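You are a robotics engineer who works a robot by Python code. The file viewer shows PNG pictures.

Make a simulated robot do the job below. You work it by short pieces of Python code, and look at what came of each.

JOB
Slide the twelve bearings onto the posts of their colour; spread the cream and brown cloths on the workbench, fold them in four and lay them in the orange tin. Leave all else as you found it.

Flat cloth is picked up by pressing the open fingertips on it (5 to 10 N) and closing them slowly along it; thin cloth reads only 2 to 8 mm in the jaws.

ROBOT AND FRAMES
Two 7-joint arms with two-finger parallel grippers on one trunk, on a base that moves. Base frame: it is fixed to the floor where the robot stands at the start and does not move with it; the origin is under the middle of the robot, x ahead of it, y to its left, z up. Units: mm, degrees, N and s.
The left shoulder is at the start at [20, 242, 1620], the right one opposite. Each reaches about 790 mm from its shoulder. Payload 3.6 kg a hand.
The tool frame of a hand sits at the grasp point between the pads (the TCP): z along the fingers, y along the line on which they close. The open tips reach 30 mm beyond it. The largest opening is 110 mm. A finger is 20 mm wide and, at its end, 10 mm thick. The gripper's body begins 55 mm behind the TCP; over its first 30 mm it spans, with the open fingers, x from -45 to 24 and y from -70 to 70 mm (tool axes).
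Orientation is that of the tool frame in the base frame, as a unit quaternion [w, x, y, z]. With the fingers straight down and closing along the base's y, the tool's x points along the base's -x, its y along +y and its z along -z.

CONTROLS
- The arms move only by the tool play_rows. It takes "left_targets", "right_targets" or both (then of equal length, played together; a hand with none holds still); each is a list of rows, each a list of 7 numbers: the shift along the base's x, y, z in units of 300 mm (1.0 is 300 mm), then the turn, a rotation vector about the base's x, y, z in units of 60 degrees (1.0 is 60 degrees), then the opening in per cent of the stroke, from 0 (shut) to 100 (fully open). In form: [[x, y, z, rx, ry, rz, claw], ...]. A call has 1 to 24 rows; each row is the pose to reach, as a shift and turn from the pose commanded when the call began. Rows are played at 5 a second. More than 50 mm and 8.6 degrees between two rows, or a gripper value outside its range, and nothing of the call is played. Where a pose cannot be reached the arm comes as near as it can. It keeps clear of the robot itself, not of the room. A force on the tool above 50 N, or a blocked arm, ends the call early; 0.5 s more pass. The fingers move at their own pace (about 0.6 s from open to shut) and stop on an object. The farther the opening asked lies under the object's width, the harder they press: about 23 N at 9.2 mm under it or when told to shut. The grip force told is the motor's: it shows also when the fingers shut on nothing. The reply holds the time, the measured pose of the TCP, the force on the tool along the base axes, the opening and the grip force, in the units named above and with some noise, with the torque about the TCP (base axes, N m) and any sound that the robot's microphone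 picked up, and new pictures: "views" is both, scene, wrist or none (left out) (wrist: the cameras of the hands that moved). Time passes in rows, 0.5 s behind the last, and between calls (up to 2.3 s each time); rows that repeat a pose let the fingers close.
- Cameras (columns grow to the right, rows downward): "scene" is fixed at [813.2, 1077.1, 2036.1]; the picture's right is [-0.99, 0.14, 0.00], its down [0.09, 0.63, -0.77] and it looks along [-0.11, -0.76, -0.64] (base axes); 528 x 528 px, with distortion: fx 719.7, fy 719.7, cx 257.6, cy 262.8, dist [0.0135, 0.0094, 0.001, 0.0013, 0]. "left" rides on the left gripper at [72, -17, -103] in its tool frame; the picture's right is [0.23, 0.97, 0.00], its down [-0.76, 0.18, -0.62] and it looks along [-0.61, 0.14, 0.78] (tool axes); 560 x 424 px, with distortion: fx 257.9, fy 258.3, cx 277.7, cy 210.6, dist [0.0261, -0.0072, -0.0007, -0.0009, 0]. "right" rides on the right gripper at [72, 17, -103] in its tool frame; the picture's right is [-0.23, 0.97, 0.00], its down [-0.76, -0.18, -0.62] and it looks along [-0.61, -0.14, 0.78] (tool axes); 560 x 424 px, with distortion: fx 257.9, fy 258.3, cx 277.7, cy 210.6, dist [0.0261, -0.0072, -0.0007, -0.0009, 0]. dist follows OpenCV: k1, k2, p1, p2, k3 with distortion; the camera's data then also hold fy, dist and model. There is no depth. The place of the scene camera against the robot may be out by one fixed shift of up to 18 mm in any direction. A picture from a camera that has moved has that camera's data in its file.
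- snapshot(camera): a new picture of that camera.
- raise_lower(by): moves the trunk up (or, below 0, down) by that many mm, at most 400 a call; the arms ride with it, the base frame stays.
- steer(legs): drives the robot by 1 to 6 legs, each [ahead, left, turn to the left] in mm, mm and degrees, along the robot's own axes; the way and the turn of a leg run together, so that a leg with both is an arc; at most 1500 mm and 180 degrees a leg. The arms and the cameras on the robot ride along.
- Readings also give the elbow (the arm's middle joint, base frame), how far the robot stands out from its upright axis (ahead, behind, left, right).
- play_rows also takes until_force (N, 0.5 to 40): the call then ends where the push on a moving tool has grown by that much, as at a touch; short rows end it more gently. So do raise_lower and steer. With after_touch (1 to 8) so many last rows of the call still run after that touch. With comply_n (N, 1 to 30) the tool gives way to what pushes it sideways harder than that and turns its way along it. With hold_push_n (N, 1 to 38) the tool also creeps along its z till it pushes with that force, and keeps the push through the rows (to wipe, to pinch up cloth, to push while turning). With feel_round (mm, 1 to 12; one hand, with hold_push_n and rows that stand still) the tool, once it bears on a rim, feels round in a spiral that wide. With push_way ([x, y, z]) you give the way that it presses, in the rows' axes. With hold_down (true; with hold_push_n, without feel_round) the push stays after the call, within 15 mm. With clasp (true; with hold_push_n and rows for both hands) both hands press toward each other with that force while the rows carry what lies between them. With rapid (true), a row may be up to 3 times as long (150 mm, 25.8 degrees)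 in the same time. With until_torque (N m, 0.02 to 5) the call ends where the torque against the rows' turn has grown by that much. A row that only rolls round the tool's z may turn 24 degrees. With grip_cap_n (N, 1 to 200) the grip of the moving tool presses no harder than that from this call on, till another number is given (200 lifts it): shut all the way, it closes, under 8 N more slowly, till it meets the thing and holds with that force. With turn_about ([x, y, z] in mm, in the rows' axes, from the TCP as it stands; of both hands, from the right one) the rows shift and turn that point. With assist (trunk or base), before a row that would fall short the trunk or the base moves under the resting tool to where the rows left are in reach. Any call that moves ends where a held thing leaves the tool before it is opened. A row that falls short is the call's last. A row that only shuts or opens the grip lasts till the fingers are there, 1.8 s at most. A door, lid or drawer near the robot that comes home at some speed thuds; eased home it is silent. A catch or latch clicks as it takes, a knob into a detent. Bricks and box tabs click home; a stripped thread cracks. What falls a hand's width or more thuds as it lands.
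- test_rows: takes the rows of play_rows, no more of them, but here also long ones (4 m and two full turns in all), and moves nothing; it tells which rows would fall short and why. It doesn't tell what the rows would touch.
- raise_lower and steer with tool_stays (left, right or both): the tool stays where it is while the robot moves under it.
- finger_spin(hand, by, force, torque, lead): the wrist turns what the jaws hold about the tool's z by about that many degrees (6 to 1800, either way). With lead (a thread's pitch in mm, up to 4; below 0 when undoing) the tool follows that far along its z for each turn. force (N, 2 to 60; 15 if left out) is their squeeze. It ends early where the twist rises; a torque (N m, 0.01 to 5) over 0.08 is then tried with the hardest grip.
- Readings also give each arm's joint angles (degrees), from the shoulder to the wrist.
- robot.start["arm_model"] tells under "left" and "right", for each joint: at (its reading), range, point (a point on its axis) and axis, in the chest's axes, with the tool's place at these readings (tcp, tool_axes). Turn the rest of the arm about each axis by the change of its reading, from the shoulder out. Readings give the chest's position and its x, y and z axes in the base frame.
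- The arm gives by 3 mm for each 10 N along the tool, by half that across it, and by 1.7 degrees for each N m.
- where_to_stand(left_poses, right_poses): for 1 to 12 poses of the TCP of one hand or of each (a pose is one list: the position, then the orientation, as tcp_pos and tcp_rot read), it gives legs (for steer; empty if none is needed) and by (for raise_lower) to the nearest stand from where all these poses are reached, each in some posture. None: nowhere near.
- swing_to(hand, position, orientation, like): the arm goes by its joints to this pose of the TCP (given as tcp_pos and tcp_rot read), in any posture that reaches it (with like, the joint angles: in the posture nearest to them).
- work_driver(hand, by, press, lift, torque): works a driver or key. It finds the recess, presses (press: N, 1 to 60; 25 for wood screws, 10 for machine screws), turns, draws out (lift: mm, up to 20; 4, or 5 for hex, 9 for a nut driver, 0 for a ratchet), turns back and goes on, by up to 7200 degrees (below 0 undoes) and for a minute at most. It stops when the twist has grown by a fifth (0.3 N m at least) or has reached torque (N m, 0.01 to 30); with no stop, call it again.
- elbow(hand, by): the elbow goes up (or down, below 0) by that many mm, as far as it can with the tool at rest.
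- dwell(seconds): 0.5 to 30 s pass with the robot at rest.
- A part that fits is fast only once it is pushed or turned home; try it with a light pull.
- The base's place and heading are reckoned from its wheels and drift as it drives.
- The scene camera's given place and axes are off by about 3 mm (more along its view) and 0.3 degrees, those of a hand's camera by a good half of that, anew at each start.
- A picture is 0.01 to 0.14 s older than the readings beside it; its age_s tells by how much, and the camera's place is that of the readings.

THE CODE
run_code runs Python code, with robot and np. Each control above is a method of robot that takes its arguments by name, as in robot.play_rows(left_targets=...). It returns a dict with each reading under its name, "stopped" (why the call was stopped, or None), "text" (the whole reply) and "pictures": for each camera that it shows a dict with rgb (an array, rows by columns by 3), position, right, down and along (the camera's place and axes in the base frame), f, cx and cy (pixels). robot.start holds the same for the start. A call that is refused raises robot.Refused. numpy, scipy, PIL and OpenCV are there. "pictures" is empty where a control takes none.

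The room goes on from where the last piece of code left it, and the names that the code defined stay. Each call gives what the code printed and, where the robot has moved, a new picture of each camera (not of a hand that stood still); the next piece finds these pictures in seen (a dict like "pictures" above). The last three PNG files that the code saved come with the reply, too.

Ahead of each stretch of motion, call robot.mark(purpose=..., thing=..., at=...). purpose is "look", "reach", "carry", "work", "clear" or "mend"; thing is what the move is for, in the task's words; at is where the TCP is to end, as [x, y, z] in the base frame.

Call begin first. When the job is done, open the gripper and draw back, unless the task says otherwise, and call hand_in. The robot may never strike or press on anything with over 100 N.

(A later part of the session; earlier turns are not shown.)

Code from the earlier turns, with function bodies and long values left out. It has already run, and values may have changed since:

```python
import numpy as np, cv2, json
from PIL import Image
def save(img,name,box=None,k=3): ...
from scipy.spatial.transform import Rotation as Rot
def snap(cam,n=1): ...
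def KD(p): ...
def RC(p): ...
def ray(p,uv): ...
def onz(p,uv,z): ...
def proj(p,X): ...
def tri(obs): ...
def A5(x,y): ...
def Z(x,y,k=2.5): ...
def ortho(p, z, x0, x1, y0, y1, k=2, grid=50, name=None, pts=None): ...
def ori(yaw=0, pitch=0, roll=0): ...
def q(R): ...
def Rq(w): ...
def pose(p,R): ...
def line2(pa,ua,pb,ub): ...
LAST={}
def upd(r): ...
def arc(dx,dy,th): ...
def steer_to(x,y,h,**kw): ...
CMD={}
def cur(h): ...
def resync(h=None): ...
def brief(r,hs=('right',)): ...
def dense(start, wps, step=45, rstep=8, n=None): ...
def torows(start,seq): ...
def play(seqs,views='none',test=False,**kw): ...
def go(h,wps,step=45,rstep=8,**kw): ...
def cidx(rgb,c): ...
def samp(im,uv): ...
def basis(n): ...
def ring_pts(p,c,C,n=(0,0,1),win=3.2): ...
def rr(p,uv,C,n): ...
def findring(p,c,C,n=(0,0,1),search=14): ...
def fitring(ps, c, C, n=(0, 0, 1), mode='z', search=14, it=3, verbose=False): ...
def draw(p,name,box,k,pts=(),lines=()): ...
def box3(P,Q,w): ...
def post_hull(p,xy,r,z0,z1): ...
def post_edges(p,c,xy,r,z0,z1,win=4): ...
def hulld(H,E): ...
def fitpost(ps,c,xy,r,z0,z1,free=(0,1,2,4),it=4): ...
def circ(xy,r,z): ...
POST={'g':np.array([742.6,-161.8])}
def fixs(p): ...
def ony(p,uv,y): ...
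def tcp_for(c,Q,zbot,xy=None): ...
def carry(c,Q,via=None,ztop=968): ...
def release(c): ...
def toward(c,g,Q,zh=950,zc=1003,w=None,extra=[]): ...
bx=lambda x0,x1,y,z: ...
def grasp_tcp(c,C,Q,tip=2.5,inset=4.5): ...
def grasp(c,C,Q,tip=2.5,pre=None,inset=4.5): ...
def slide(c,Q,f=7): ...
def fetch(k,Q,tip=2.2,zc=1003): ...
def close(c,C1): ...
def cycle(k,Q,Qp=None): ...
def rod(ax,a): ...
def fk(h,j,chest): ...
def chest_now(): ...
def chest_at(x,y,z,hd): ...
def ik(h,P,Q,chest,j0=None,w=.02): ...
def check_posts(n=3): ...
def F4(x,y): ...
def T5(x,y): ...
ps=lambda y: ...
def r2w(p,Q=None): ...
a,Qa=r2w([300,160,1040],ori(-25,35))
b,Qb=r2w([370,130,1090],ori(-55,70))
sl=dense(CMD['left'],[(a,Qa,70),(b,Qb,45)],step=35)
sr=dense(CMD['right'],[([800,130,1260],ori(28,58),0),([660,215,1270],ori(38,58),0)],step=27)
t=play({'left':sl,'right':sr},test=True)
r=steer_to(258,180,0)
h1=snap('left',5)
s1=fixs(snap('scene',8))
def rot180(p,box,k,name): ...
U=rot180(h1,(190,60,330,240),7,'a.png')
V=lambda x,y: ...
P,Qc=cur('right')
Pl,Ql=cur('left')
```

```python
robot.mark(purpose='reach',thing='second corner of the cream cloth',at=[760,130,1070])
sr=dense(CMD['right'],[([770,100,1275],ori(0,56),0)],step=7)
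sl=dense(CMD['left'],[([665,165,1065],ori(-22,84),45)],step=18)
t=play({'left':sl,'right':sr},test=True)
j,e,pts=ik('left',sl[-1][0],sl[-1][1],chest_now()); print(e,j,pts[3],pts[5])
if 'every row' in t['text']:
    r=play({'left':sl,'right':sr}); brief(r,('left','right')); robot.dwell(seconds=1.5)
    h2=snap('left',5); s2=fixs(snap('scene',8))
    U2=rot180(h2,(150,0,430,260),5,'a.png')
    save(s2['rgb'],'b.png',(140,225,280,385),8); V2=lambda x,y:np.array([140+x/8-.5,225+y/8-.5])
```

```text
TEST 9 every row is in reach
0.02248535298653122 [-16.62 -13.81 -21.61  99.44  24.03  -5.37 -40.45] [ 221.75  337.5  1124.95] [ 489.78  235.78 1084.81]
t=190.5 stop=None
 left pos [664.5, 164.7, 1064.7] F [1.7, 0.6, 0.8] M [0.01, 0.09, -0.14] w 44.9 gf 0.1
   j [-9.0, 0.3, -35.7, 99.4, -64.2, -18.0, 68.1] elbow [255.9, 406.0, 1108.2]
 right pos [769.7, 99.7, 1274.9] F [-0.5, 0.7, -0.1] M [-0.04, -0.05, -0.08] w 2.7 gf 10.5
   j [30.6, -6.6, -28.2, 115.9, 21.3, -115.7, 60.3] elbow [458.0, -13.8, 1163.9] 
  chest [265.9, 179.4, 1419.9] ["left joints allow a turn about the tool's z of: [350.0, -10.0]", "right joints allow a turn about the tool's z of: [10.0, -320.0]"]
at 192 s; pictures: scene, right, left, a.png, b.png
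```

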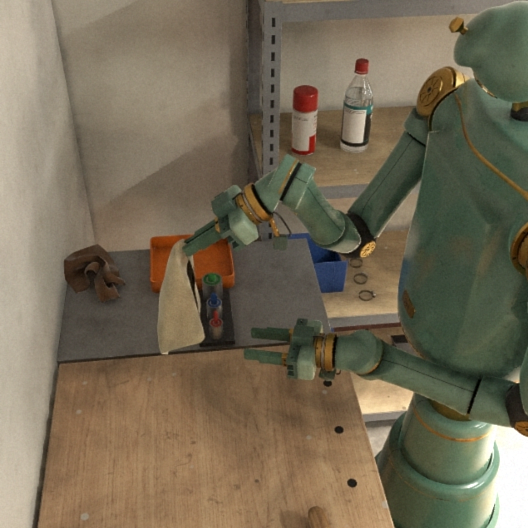

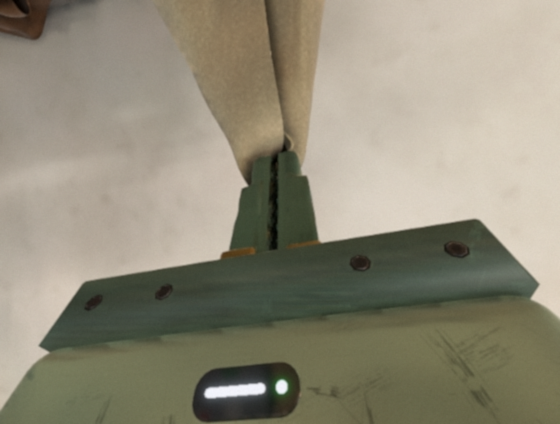

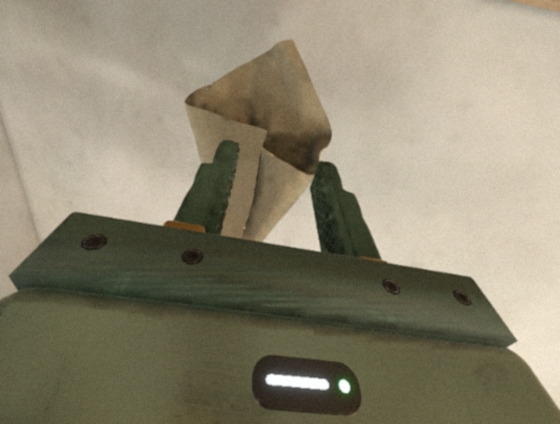

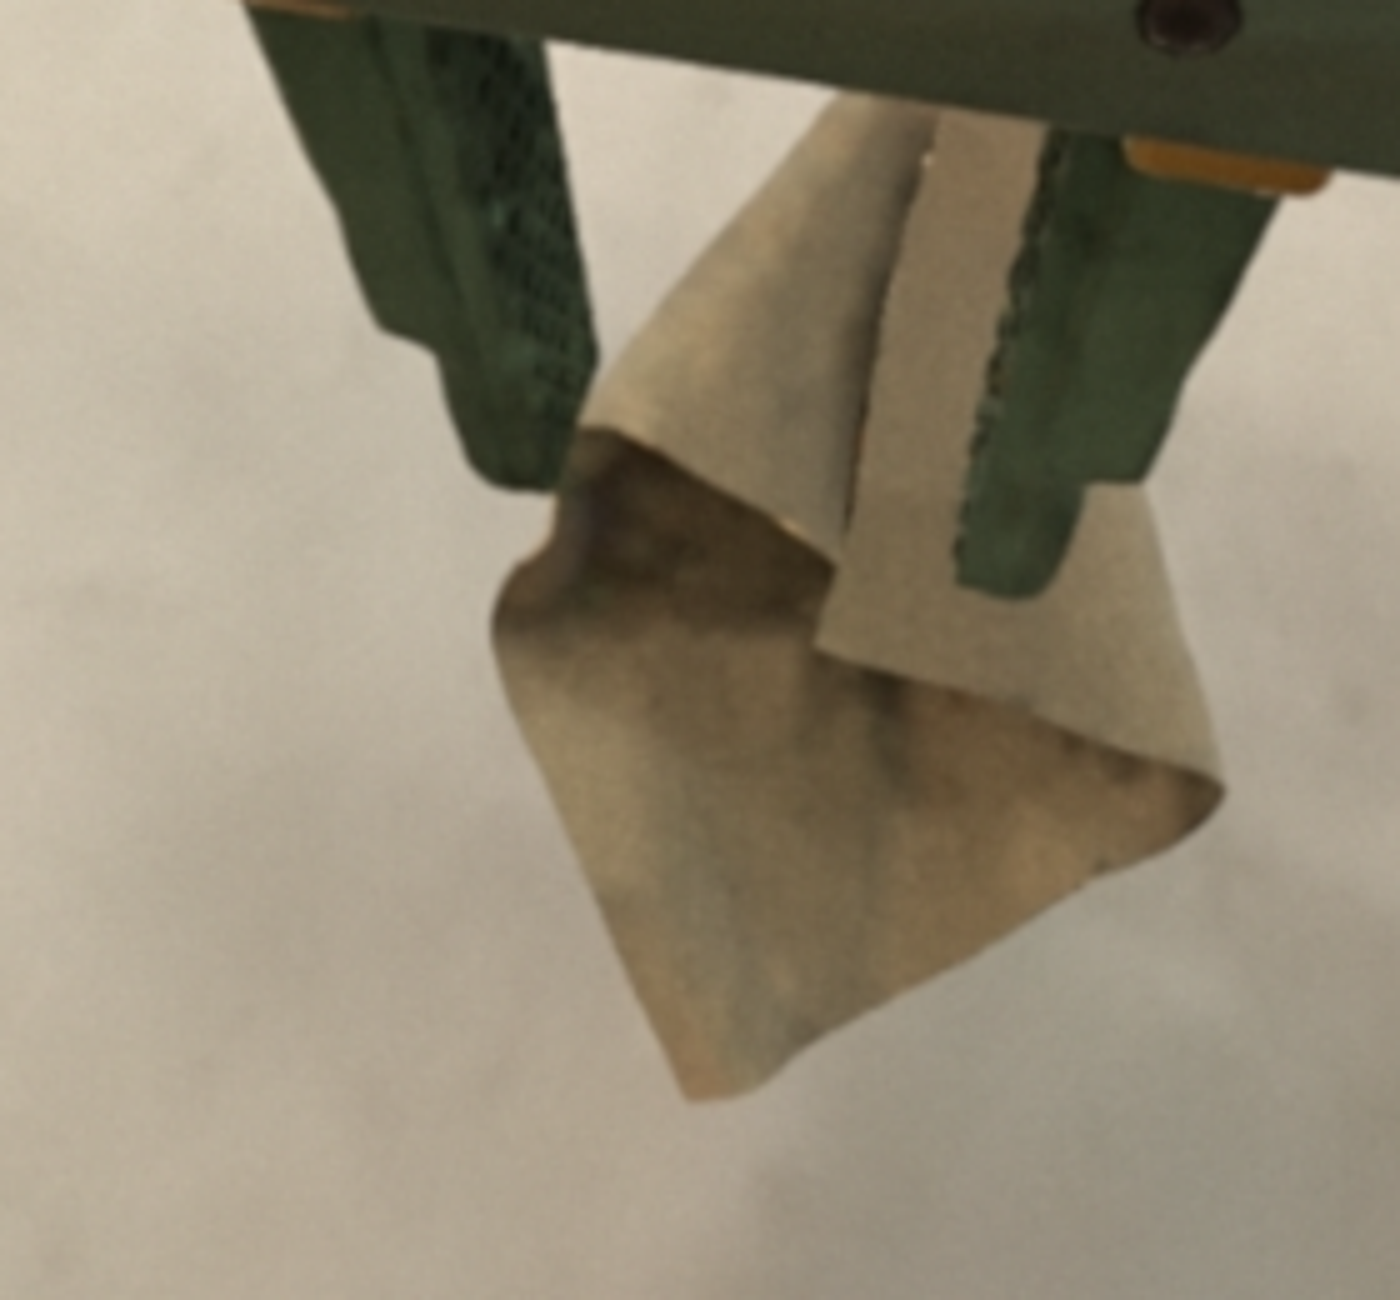

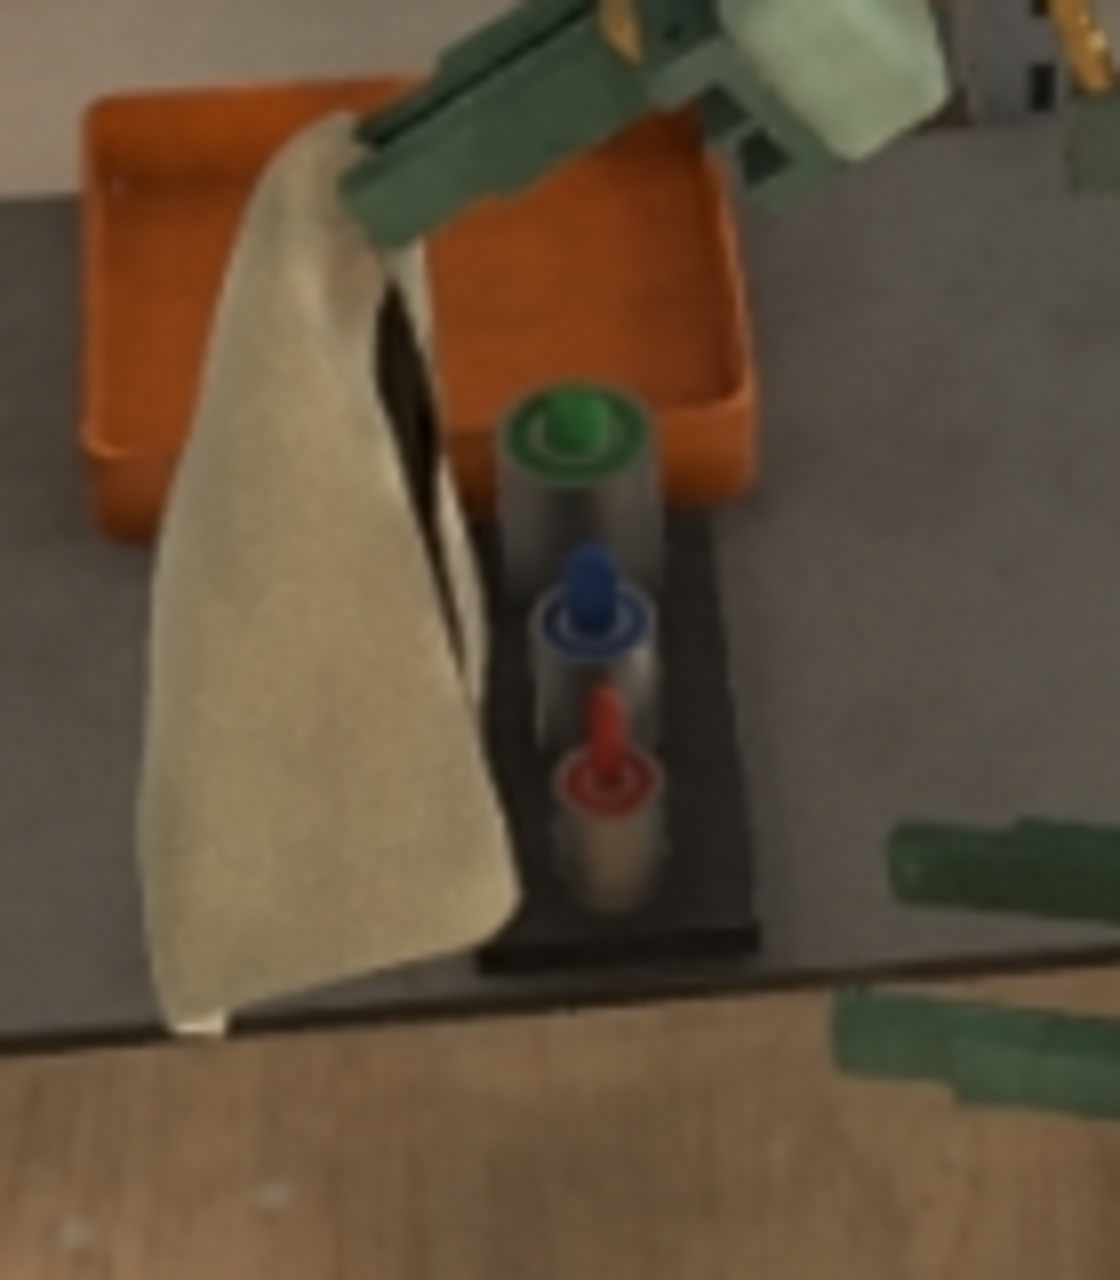

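```python
P2,Q2c=cur('right'); tip2=P2+Q2c.apply([0,0,30]); tip1=P+Qc.apply([0,0,30]); print(tip1,tip2)
h1s=dict(h1); h1s['position']=h1['position']+tip2-tip1
for n,a,b in [('D',U(620,795),U2(815,648)),('Dfold',U(790,845),U2(1225,790)),('C',U(350,1092),U2(725,1098)),('arch',U(520,632),U2(597,430)),('lobe',U(212,720),U2(492,620)),('B',U(660,725),U2(800,530))]:
    print(n,tri([(h1s,a),(h2,b)]))
print(tri([(h2,U2(725,1098)),(s2,V2(205,1030))]))
X=tri([(h1s,U(620,795)),(h2,U2(815,648))])[0]; X2=tri([(h1s,U(790,845)),(h2,U2(1225,790))])[0]
draw(s2,'a.png',(140,225,280,385),6,pts=[X,X2,tip2]);
```

```text
[ 755.33   61.03 1255.3 ] [ 794.59   99.67 1258.15]
D (array([ 789.84,  108.52, 1070.96]), [array([ 0.1, -0.1]), array([-0.1,  0.2])])
Dfold (array([ 799.92,   10.96, 1072.12]), [array([-0.5,  0.7]), array([ 0.6, -1.3])])
C (array([862.08,  83.13, 997.35]), [array([-0. ,  0.1]), array([ 0.1, -0.2])])
arch (array([ 783.46,  161.6 , 1094.14]), [array([-0.1,  0.1]), array([ 0.1, -0.2])])
lobe (array([ 853.2 ,  162.49, 1069.5 ]), [array([-0.9,  1.4]), array([ 1.2, -1.9])])
B (array([ 775.34,  121.24, 1085.61]), [array([-0.3,  0.4]), array([ 0.3, -0.6])])
(array([854.69,  89.89, 994.16]), [array([ 4.7, -3.1]), array([ 0.4, -2.7])])
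at 192 s; pictures: a.png
```

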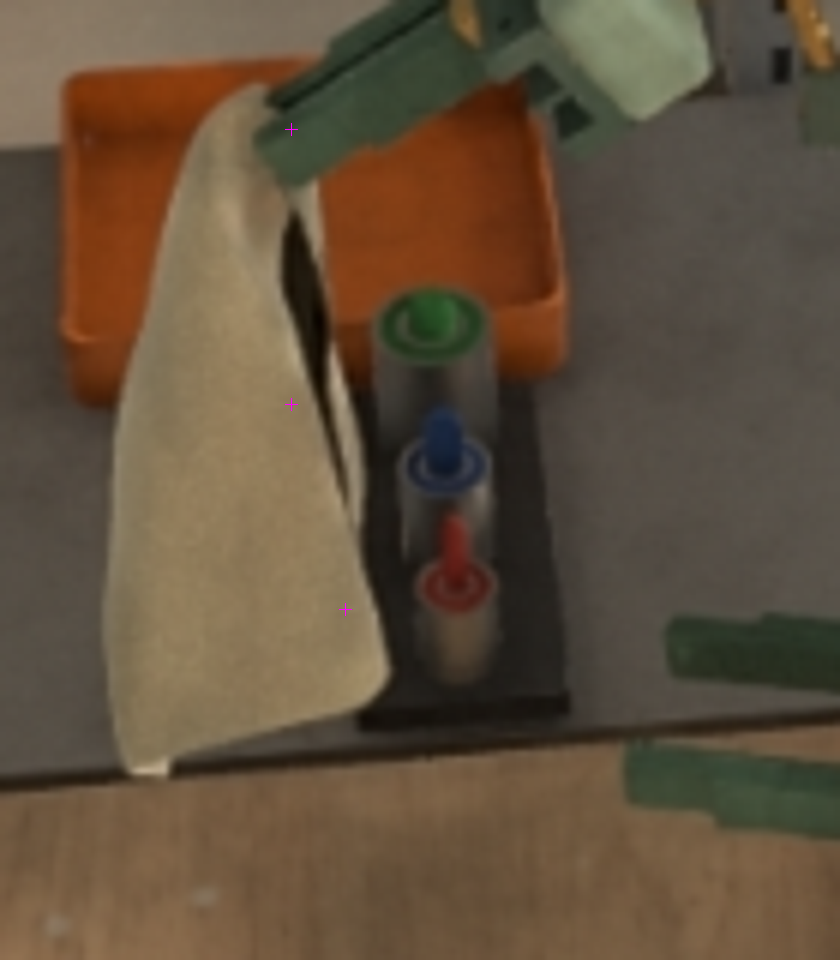

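```python
robot.mark(purpose='work',thing='cream cloth, opening it out',at=[780,100,1235])
sr=dense(CMD['right'],[([790,100,1240],ori(0,14),0)],step=20,rstep=5)
sl=dense(CMD['left'],[([655,160,1030],ori(-22,80),45)],step=5)
t=play({'left':sl,'right':sr},test=True)
j,e,pts=ik('right',sr[-1][0],sr[-1][1],chest_now()); print(e,j,pts[3],pts[5])
if 'every row' in t['text']:
    r=play({'left':sl,'right':sr}); brief(r,('left','right')); robot.dwell(seconds=1.)
    h3=snap('left',5); s3=fixs(snap('scene',8))
    U3=rot180(h3,(150,0,430,260),5,'a.png')
    save(s3['rgb'],'b.png',(140,235,280,395),8); V3=lambda x,y:np.array([140+x/8-.5,235+y/8-.5])
```

```text
TEST 9 every row is in reach
9.085220416864228 [  48.73  -20.     -7.41   82.83   57.65 -161.     81.76] [ 519.61   45.83 1244.57] [ 744.35  100.12 1418.75]
t=195.7 stop=None
 left pos [655.1, 160.3, 1029.9] F [1.9, 0.8, 0.5] M [-0.01, 0.08, -0.17] w 44.9 gf 0.0
   j [-10.2, -1.2, -35.0, 95.3, -65.7, -17.3, 68.4] elbow [250.0, 398.0, 1109.0]
 right pos [790.1, 100.5, 1240.0] F [-0.4, 0.7, -0.5] M [-0.08, -0.08, -0.03] w 2.7 gf 10.4
   j [72.8, 15.0, -61.3, 83.1, 102.1, -128.6, 101.6] elbow [580.0, -121.1, 1335.0] 
  chest [266.4, 179.7, 1418.9] ["left joints allow a turn about the tool's z of: [340.0, 0.0]", "right joints allow a turn about the tool's z of: [70.0, -280.0]"]
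at 198 s; pictures: scene, right, left, a.png, b.png
```

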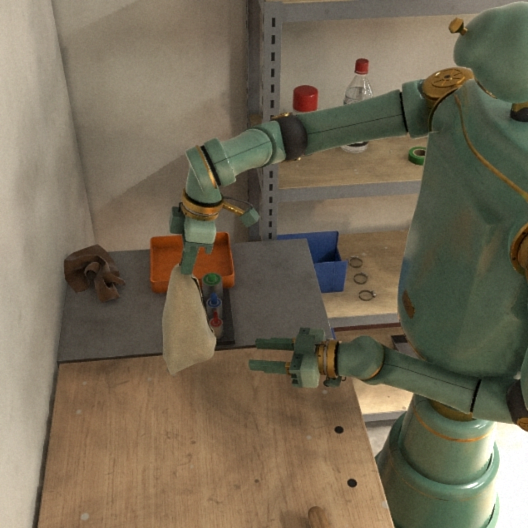

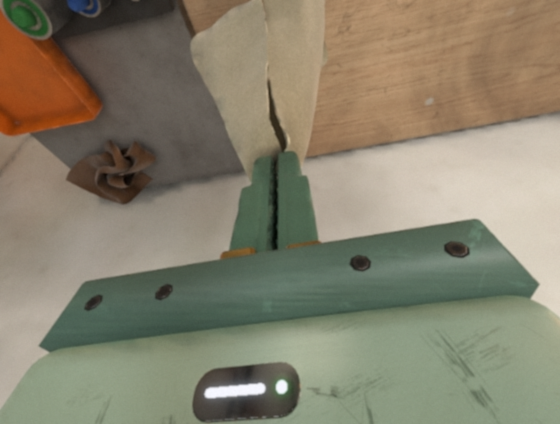

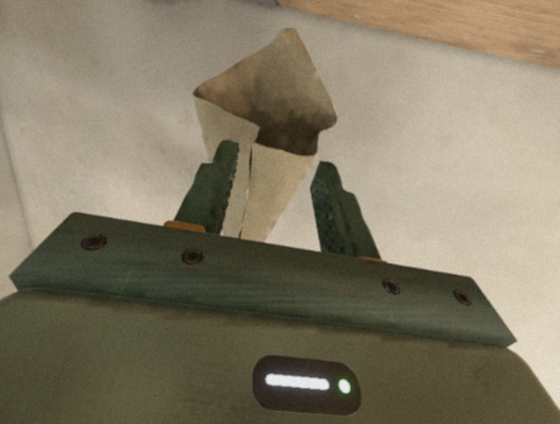

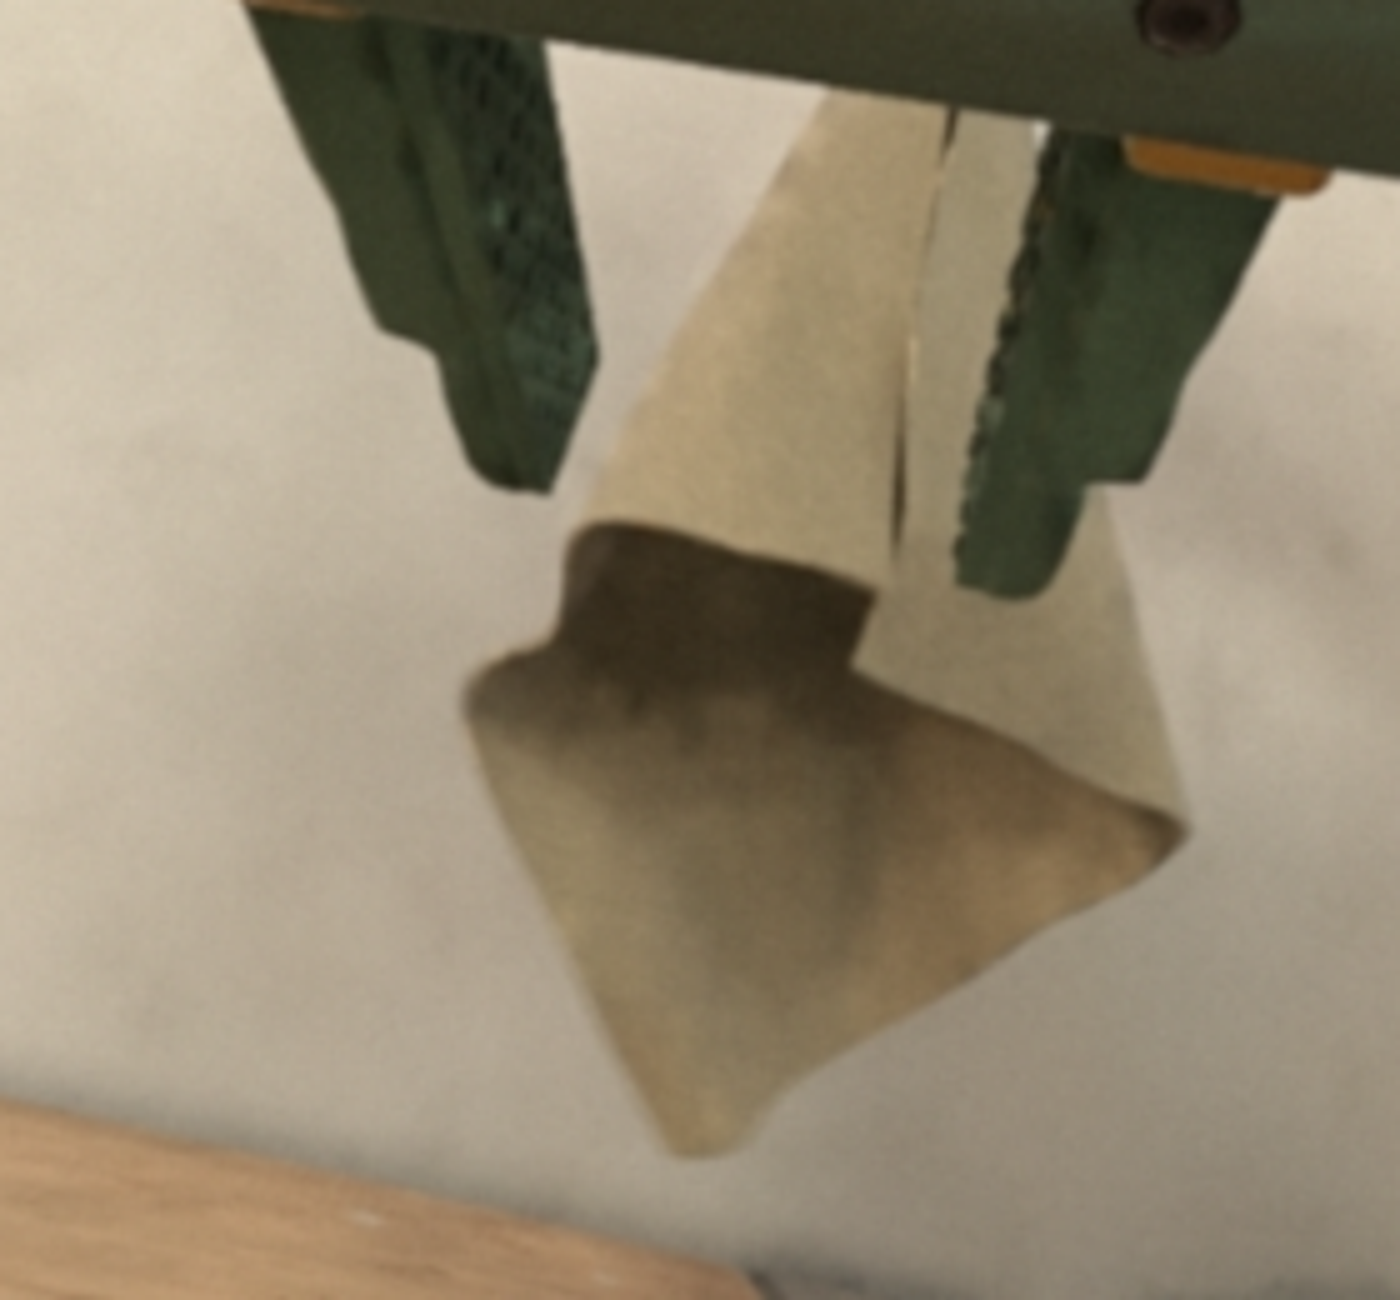

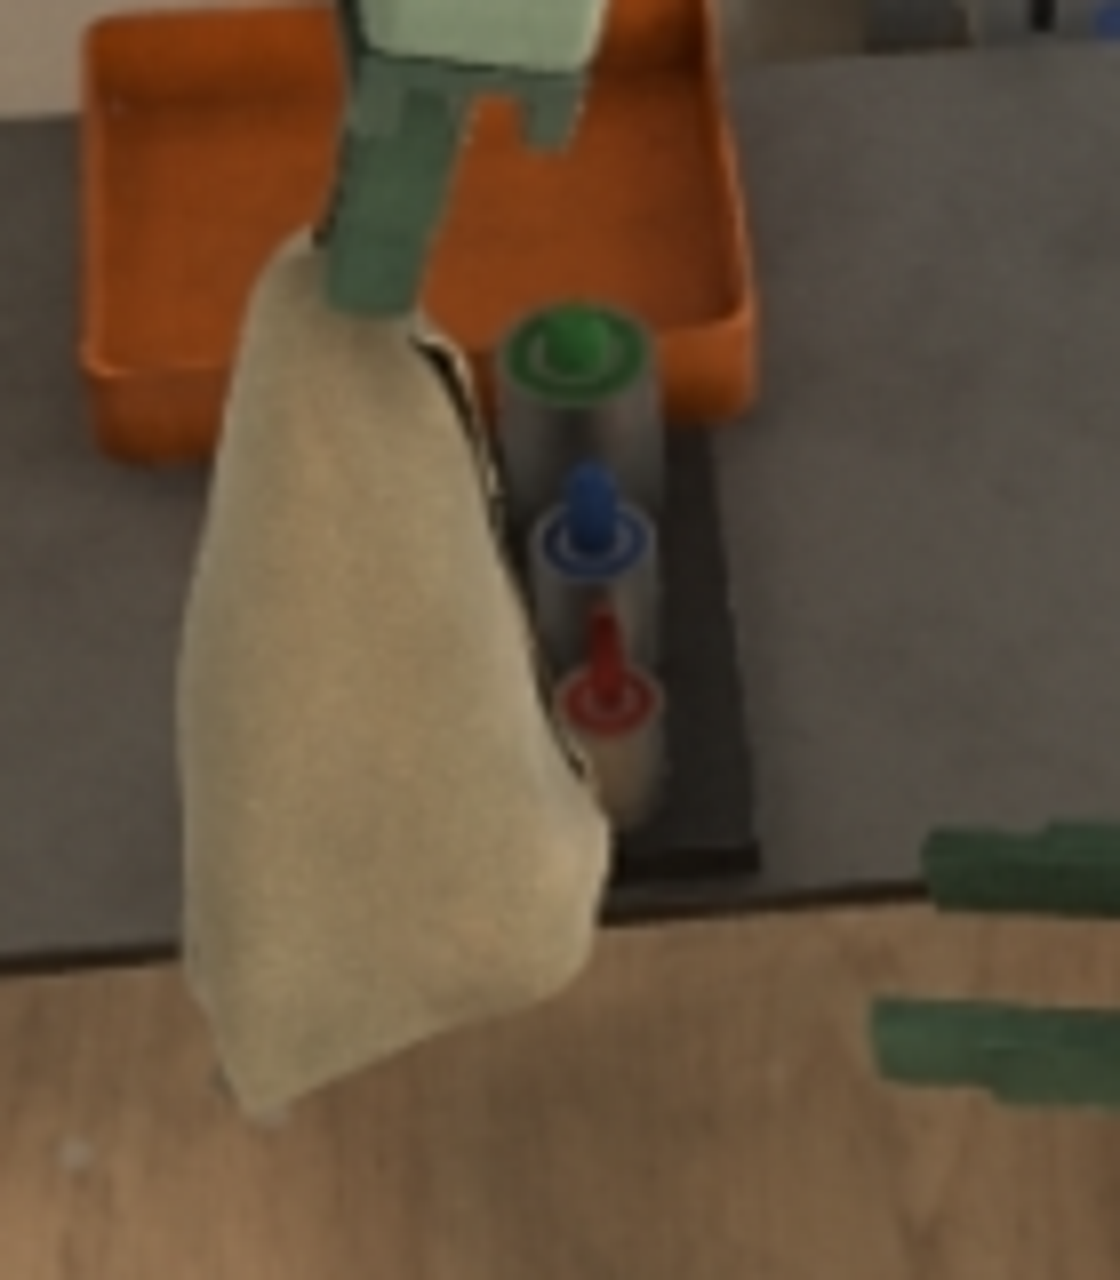

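```python
g3_=snap('right',5); h3=snap('left',5)
W3=rot180(g3_,(180,0,340,170),7,'a.png'); U3=rot180(h3,(180,20,350,190),7,'b.png')
print(g3_['position'],h3['position'])
```

```text
[ 694.6  117.  1322. ] [543.1 187.1 976.6]
at 198 s; pictures: a.png, b.png
```

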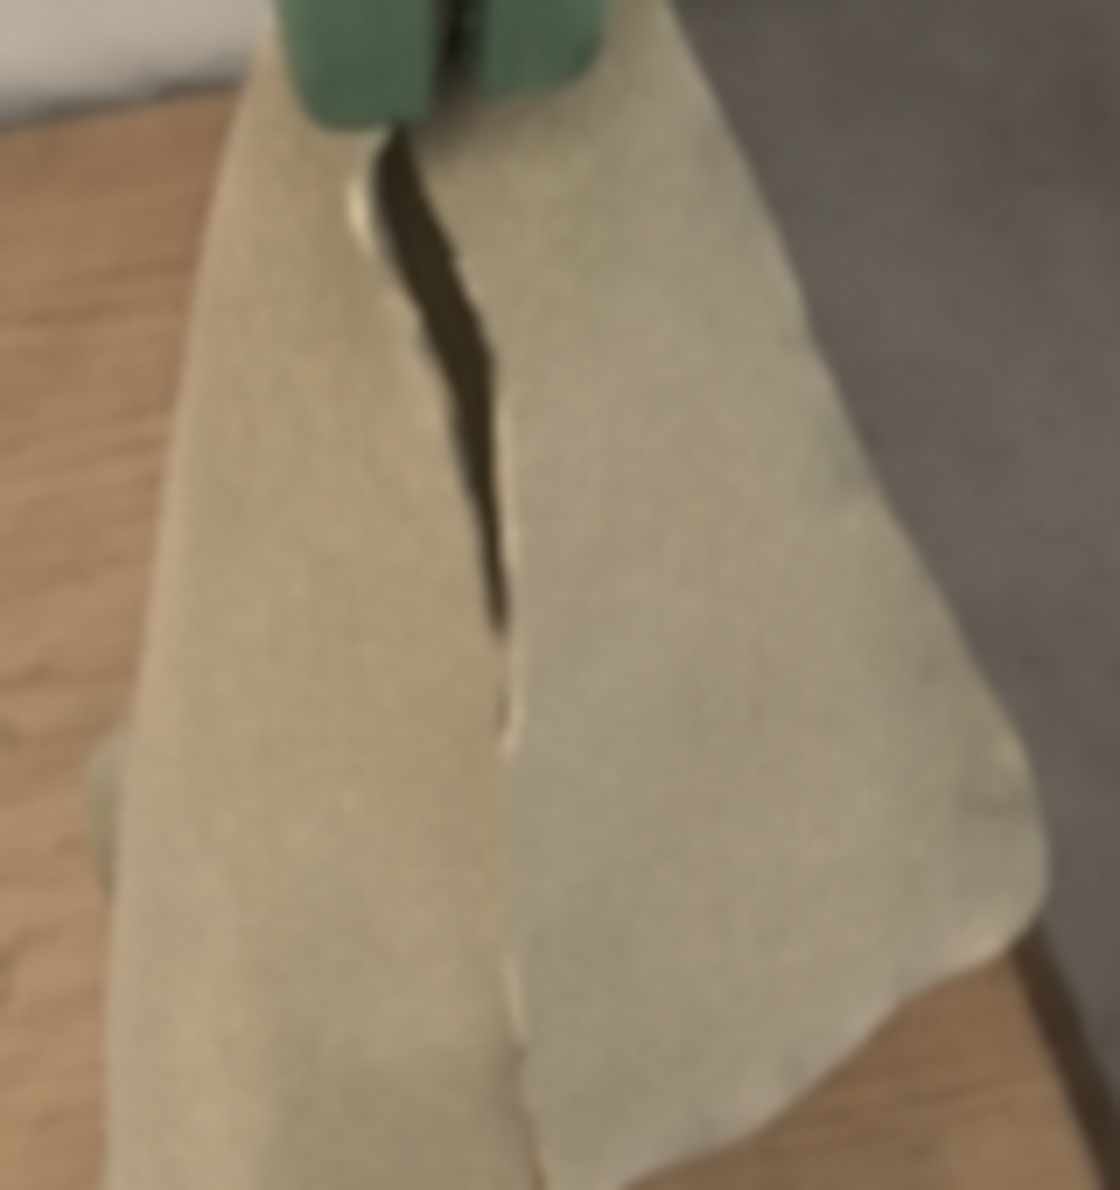

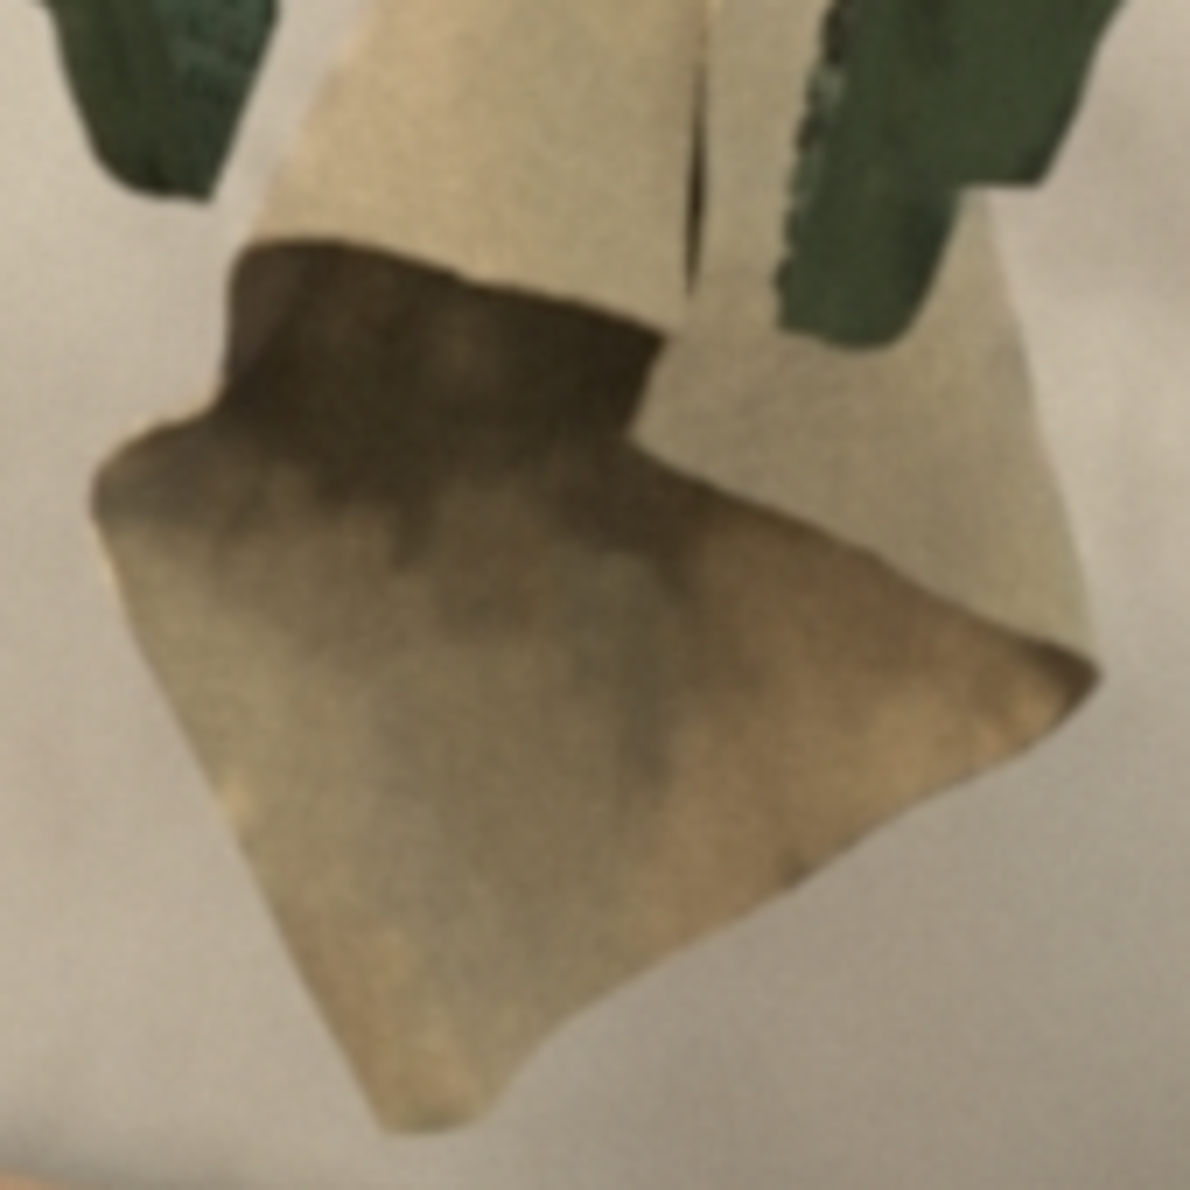

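```python
Pl,Ql=cur('left'); P,Qc=cur('right')
# fingertip outer corners seen in the scene picture -> offset of the scene camera against the present told frame
obs=[(Pl+Ql.apply([-10,27.5,30]),V3(875,1012)),(Pl+Ql.apply([-10,-27.5,30]),V3(928,842)),(P+Qc.apply([0,11.3,30]),V3(372,308))]
for X,uv in obs: d=ray(s3,uv); v=X-s3['position']; print(v-d*(v@d))
s3c=dict(s3); s3c['position']=s3['position']+[-5,0,0]
for n,a,b in [('B',U3(685,335),V3(607,825)),('arch',U3(262,243),V3(565,985)),('lobe',U3(95,490),V3(255,1112)),('C',U3(440,1130),V3(280,1118))]:
    print(n,tri([(h3,a),(s3c,b)]))
print('Dfold',tri([(h3,U3(1098,678)),(g3_,W3(1040,900))]))
print('edge',line2(g3_,[W3(505,800),W3(540,1185)],h3,[U3(685,335),U3(690,200),U3(630,440)]))
```

```text
[-5.72 -1.26  1.79]
[-6.35 -0.25  1.09]
[-4.92 -1.46  1.78]
B (array([ 750.57,  103.95, 1032.1 ]), [array([ 1.3, -0.8]), array([ 0.2, -0.6])])
arch (array([ 765.77,  154.6 , 1031.42]), [array([ 0.7, -0.4]), array([ 0.1, -0.4])])
lobe (array([ 840.67,  158.58, 1005.57]), [array([ 1.9, -1. ]), array([ 0.1, -1.1])])
C (array([835.82,  90.28, 934.18]), [array([ 7. , -4.7]), array([ 0.3, -3.8])])
Dfold (array([ 781.95,   22.09, 1013.27]), [array([1.6, 0.2]), array([-1.5, -0.6])])
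edge [[ 735.49  109.02 1028.97]
 [ 744.65  107.71 1047.6 ]
 [ 754.21  106.08 1019.87]]
at 198 s; pictures: none, as the robot has not moved
```

```python
robot.mark(purpose='reach',thing='second corner of the cream cloth',at=[742,134,1042])
Q=ori(-6,84); tipT=np.array([771,131,1039]); T=tipT-Q.apply([0,0,30]); pre=T-Q.apply([0,0,40])
wps=[(pre,Q,74)]
t=go('left',wps+[(T,Q,74)],test=True)
if 'every row' in t['text']:
    r=go('left',wps,step=20,rstep=5); brief(r,('left',))
    h4=snap('left',4); s4=snap('scene',6); s4['position']=s3c['position']
    U4=rot180(h4,(170,30,390,250),5,'a.png'); save(s4['rgb'],'b.png',(140,255,280,395),8); V4=lambda x,y:np.array([140+x/8-.5,255+y/8-.5])
```

```text
TEST 4 every row is in reach
t=200.8 stop=None
 left pos [701.0, 138.5, 1046.4] F [1.8, 0.8, 0.5] M [-0.02, 0.08, -0.11] w 73.7 gf 0.0
   j [7.2, -2.6, -52.4, 80.9, -67.1, -54.6, 103.3] elbow [338.1, 382.9, 1112.1] 
  chest [266.0, 180.6, 1419.5] ["left joints allow a turn about the tool's z of: [350.0, 0.0]"]
at 202 s; pictures: scene, left, a.png, b.png
```

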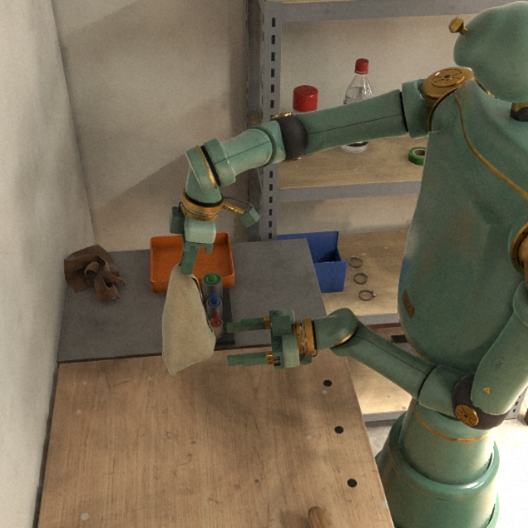

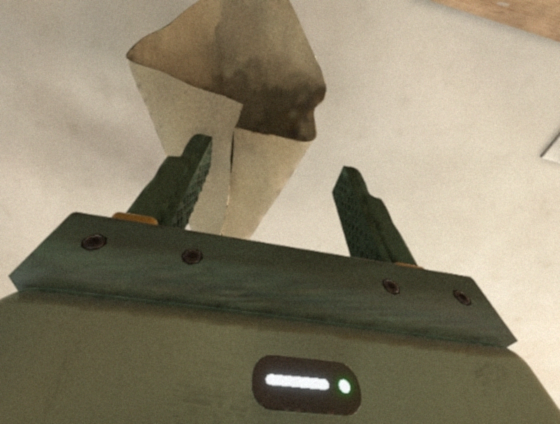

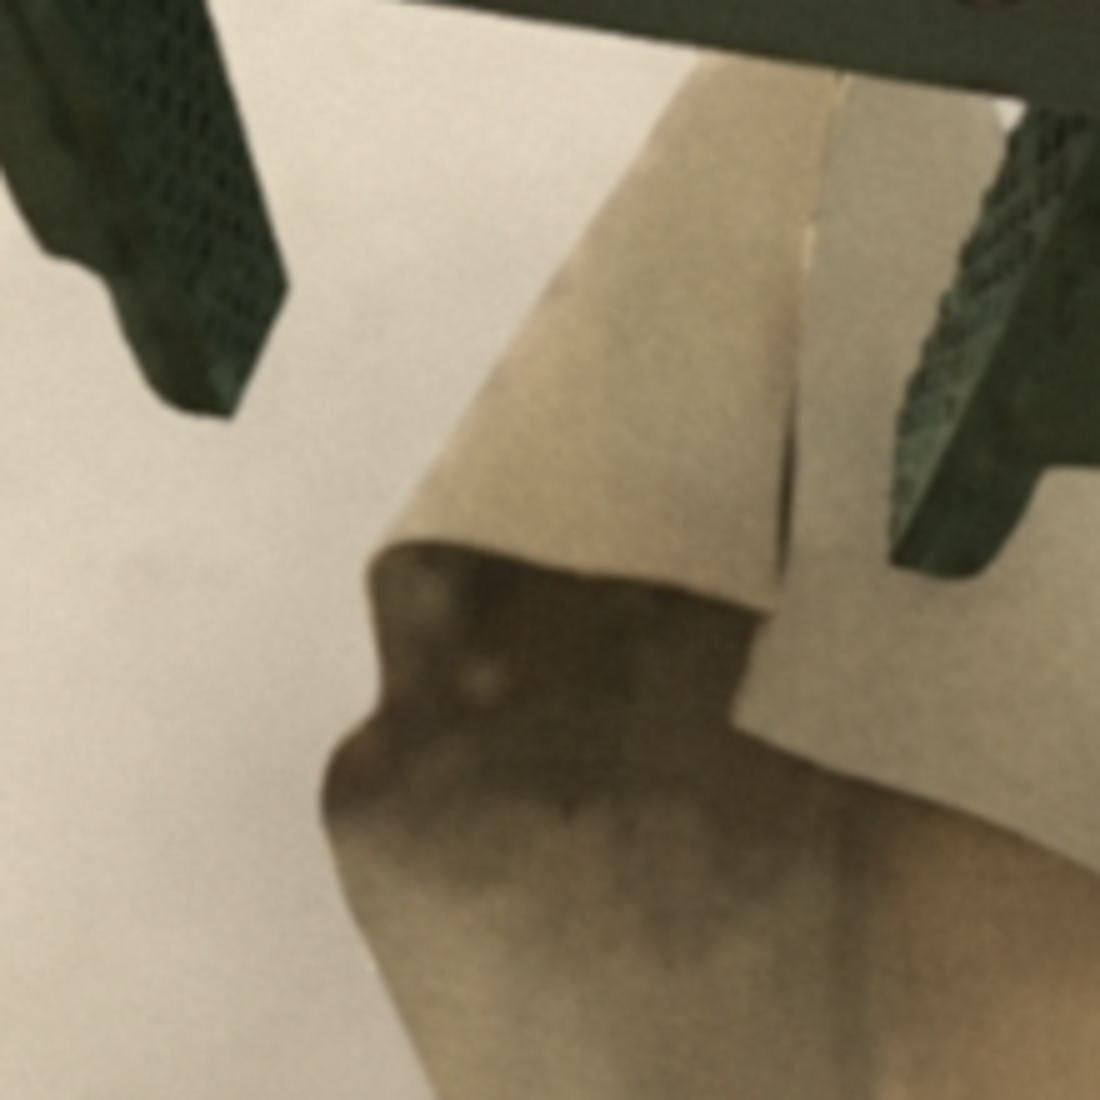

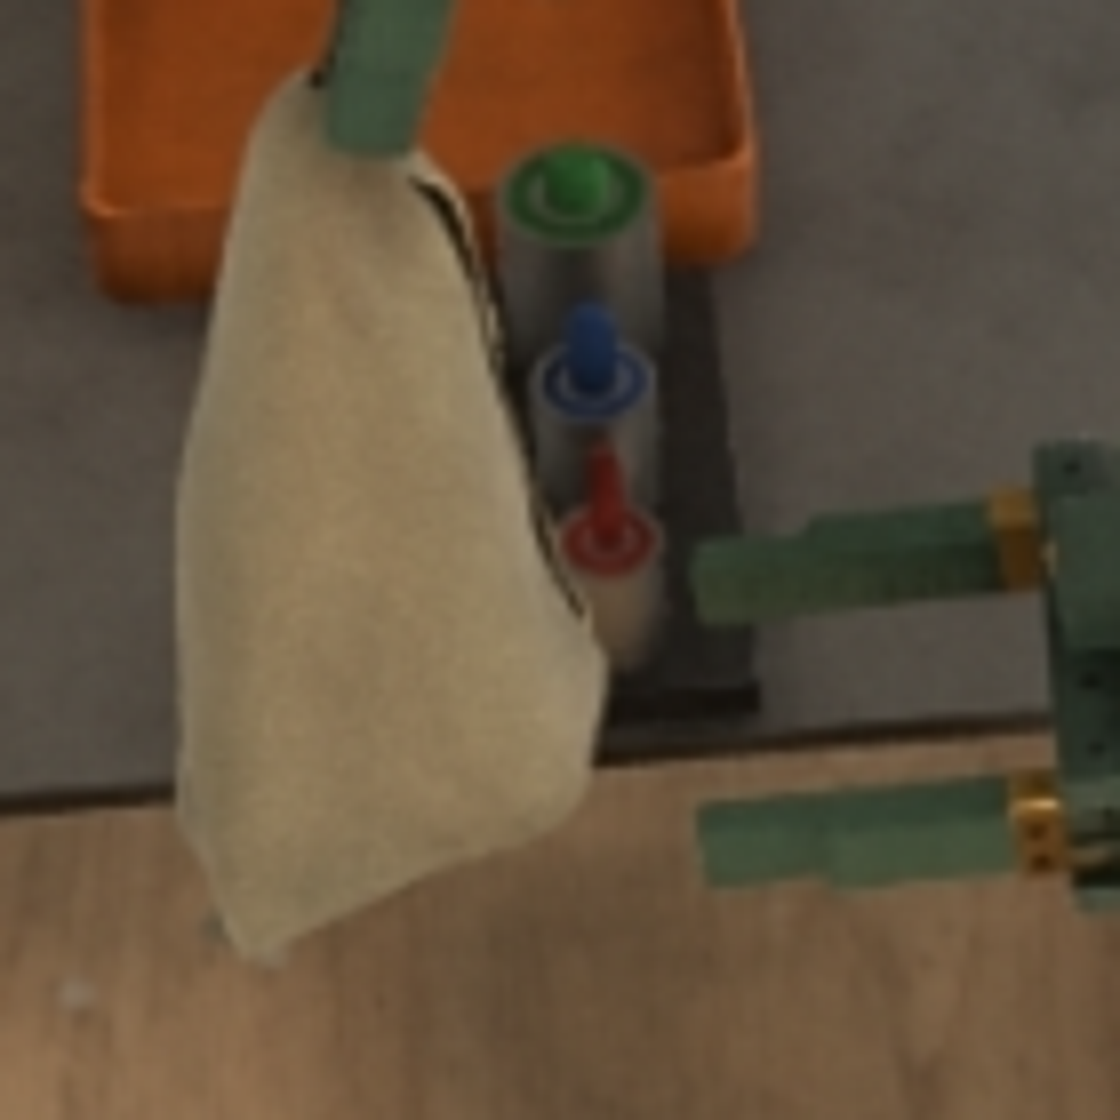

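```python
for n,a,b in [('B',U3(685,335),U4(775,612)),('arch',U3(250,250),U4(385,552)),('D',U3(630,440),U4(733,720)),('waist',U3(220,400),U4(382,705))]:
    print(n,tri([(h3,a),(h4,b)]))
print(tri([(h4,U4(775,612)),(s4,V4(607,665))]))
tipT=np.array([774,131,1038]); T=tipT-Q.apply([0,0,30])
r=go('left',[(T,Q,74)],step=12); brief(r,('left',))
h5=snap('left',4); s5=snap('scene',6); s5['position']=s3c['position']
U5=rot180(h5,(170,30,390,250),5,'a.png'); save(s5['rgb'],'b.png',(140,255,280,395),8)
```

```text
B (array([ 749.28,  103.51, 1032.31]), [array([ 0.2, -0.5]), array([-0.2,  0.7])])
arch (array([ 772.04,  154.34, 1032.68]), [array([-0.2,  0.5]), array([ 0.2, -0.7])])
D (array([ 754.96,  105.8 , 1019.83]), [array([ 0.1, -0.2]), array([-0.1,  0.3])])
waist (array([ 788.03,  150.27, 1016.32]), [array([-0. ,  0.1]), array([ 0. , -0.1])])
(array([ 750.83,  103.93, 1031.65]), [array([ 1.2, -0.8]), array([ 0.1, -0.5])])
t=202.9 stop=None
 left pos [744.6, 134.5, 1040.7] F [1.8, 0.8, 0.6] M [-0.01, 0.09, -0.12] w 73.7 gf 0.0
   j [14.6, -4.7, -52.1, 71.2, -66.2, -52.9, 107.3] elbow [376.9, 372.1, 1124.0] 
  chest [266.0, 179.8, 1420.0] ["left joints allow a turn about the tool's z of: [350.0, 0.0]"]
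at 203 s; pictures: scene, left, a.png, b.png
```

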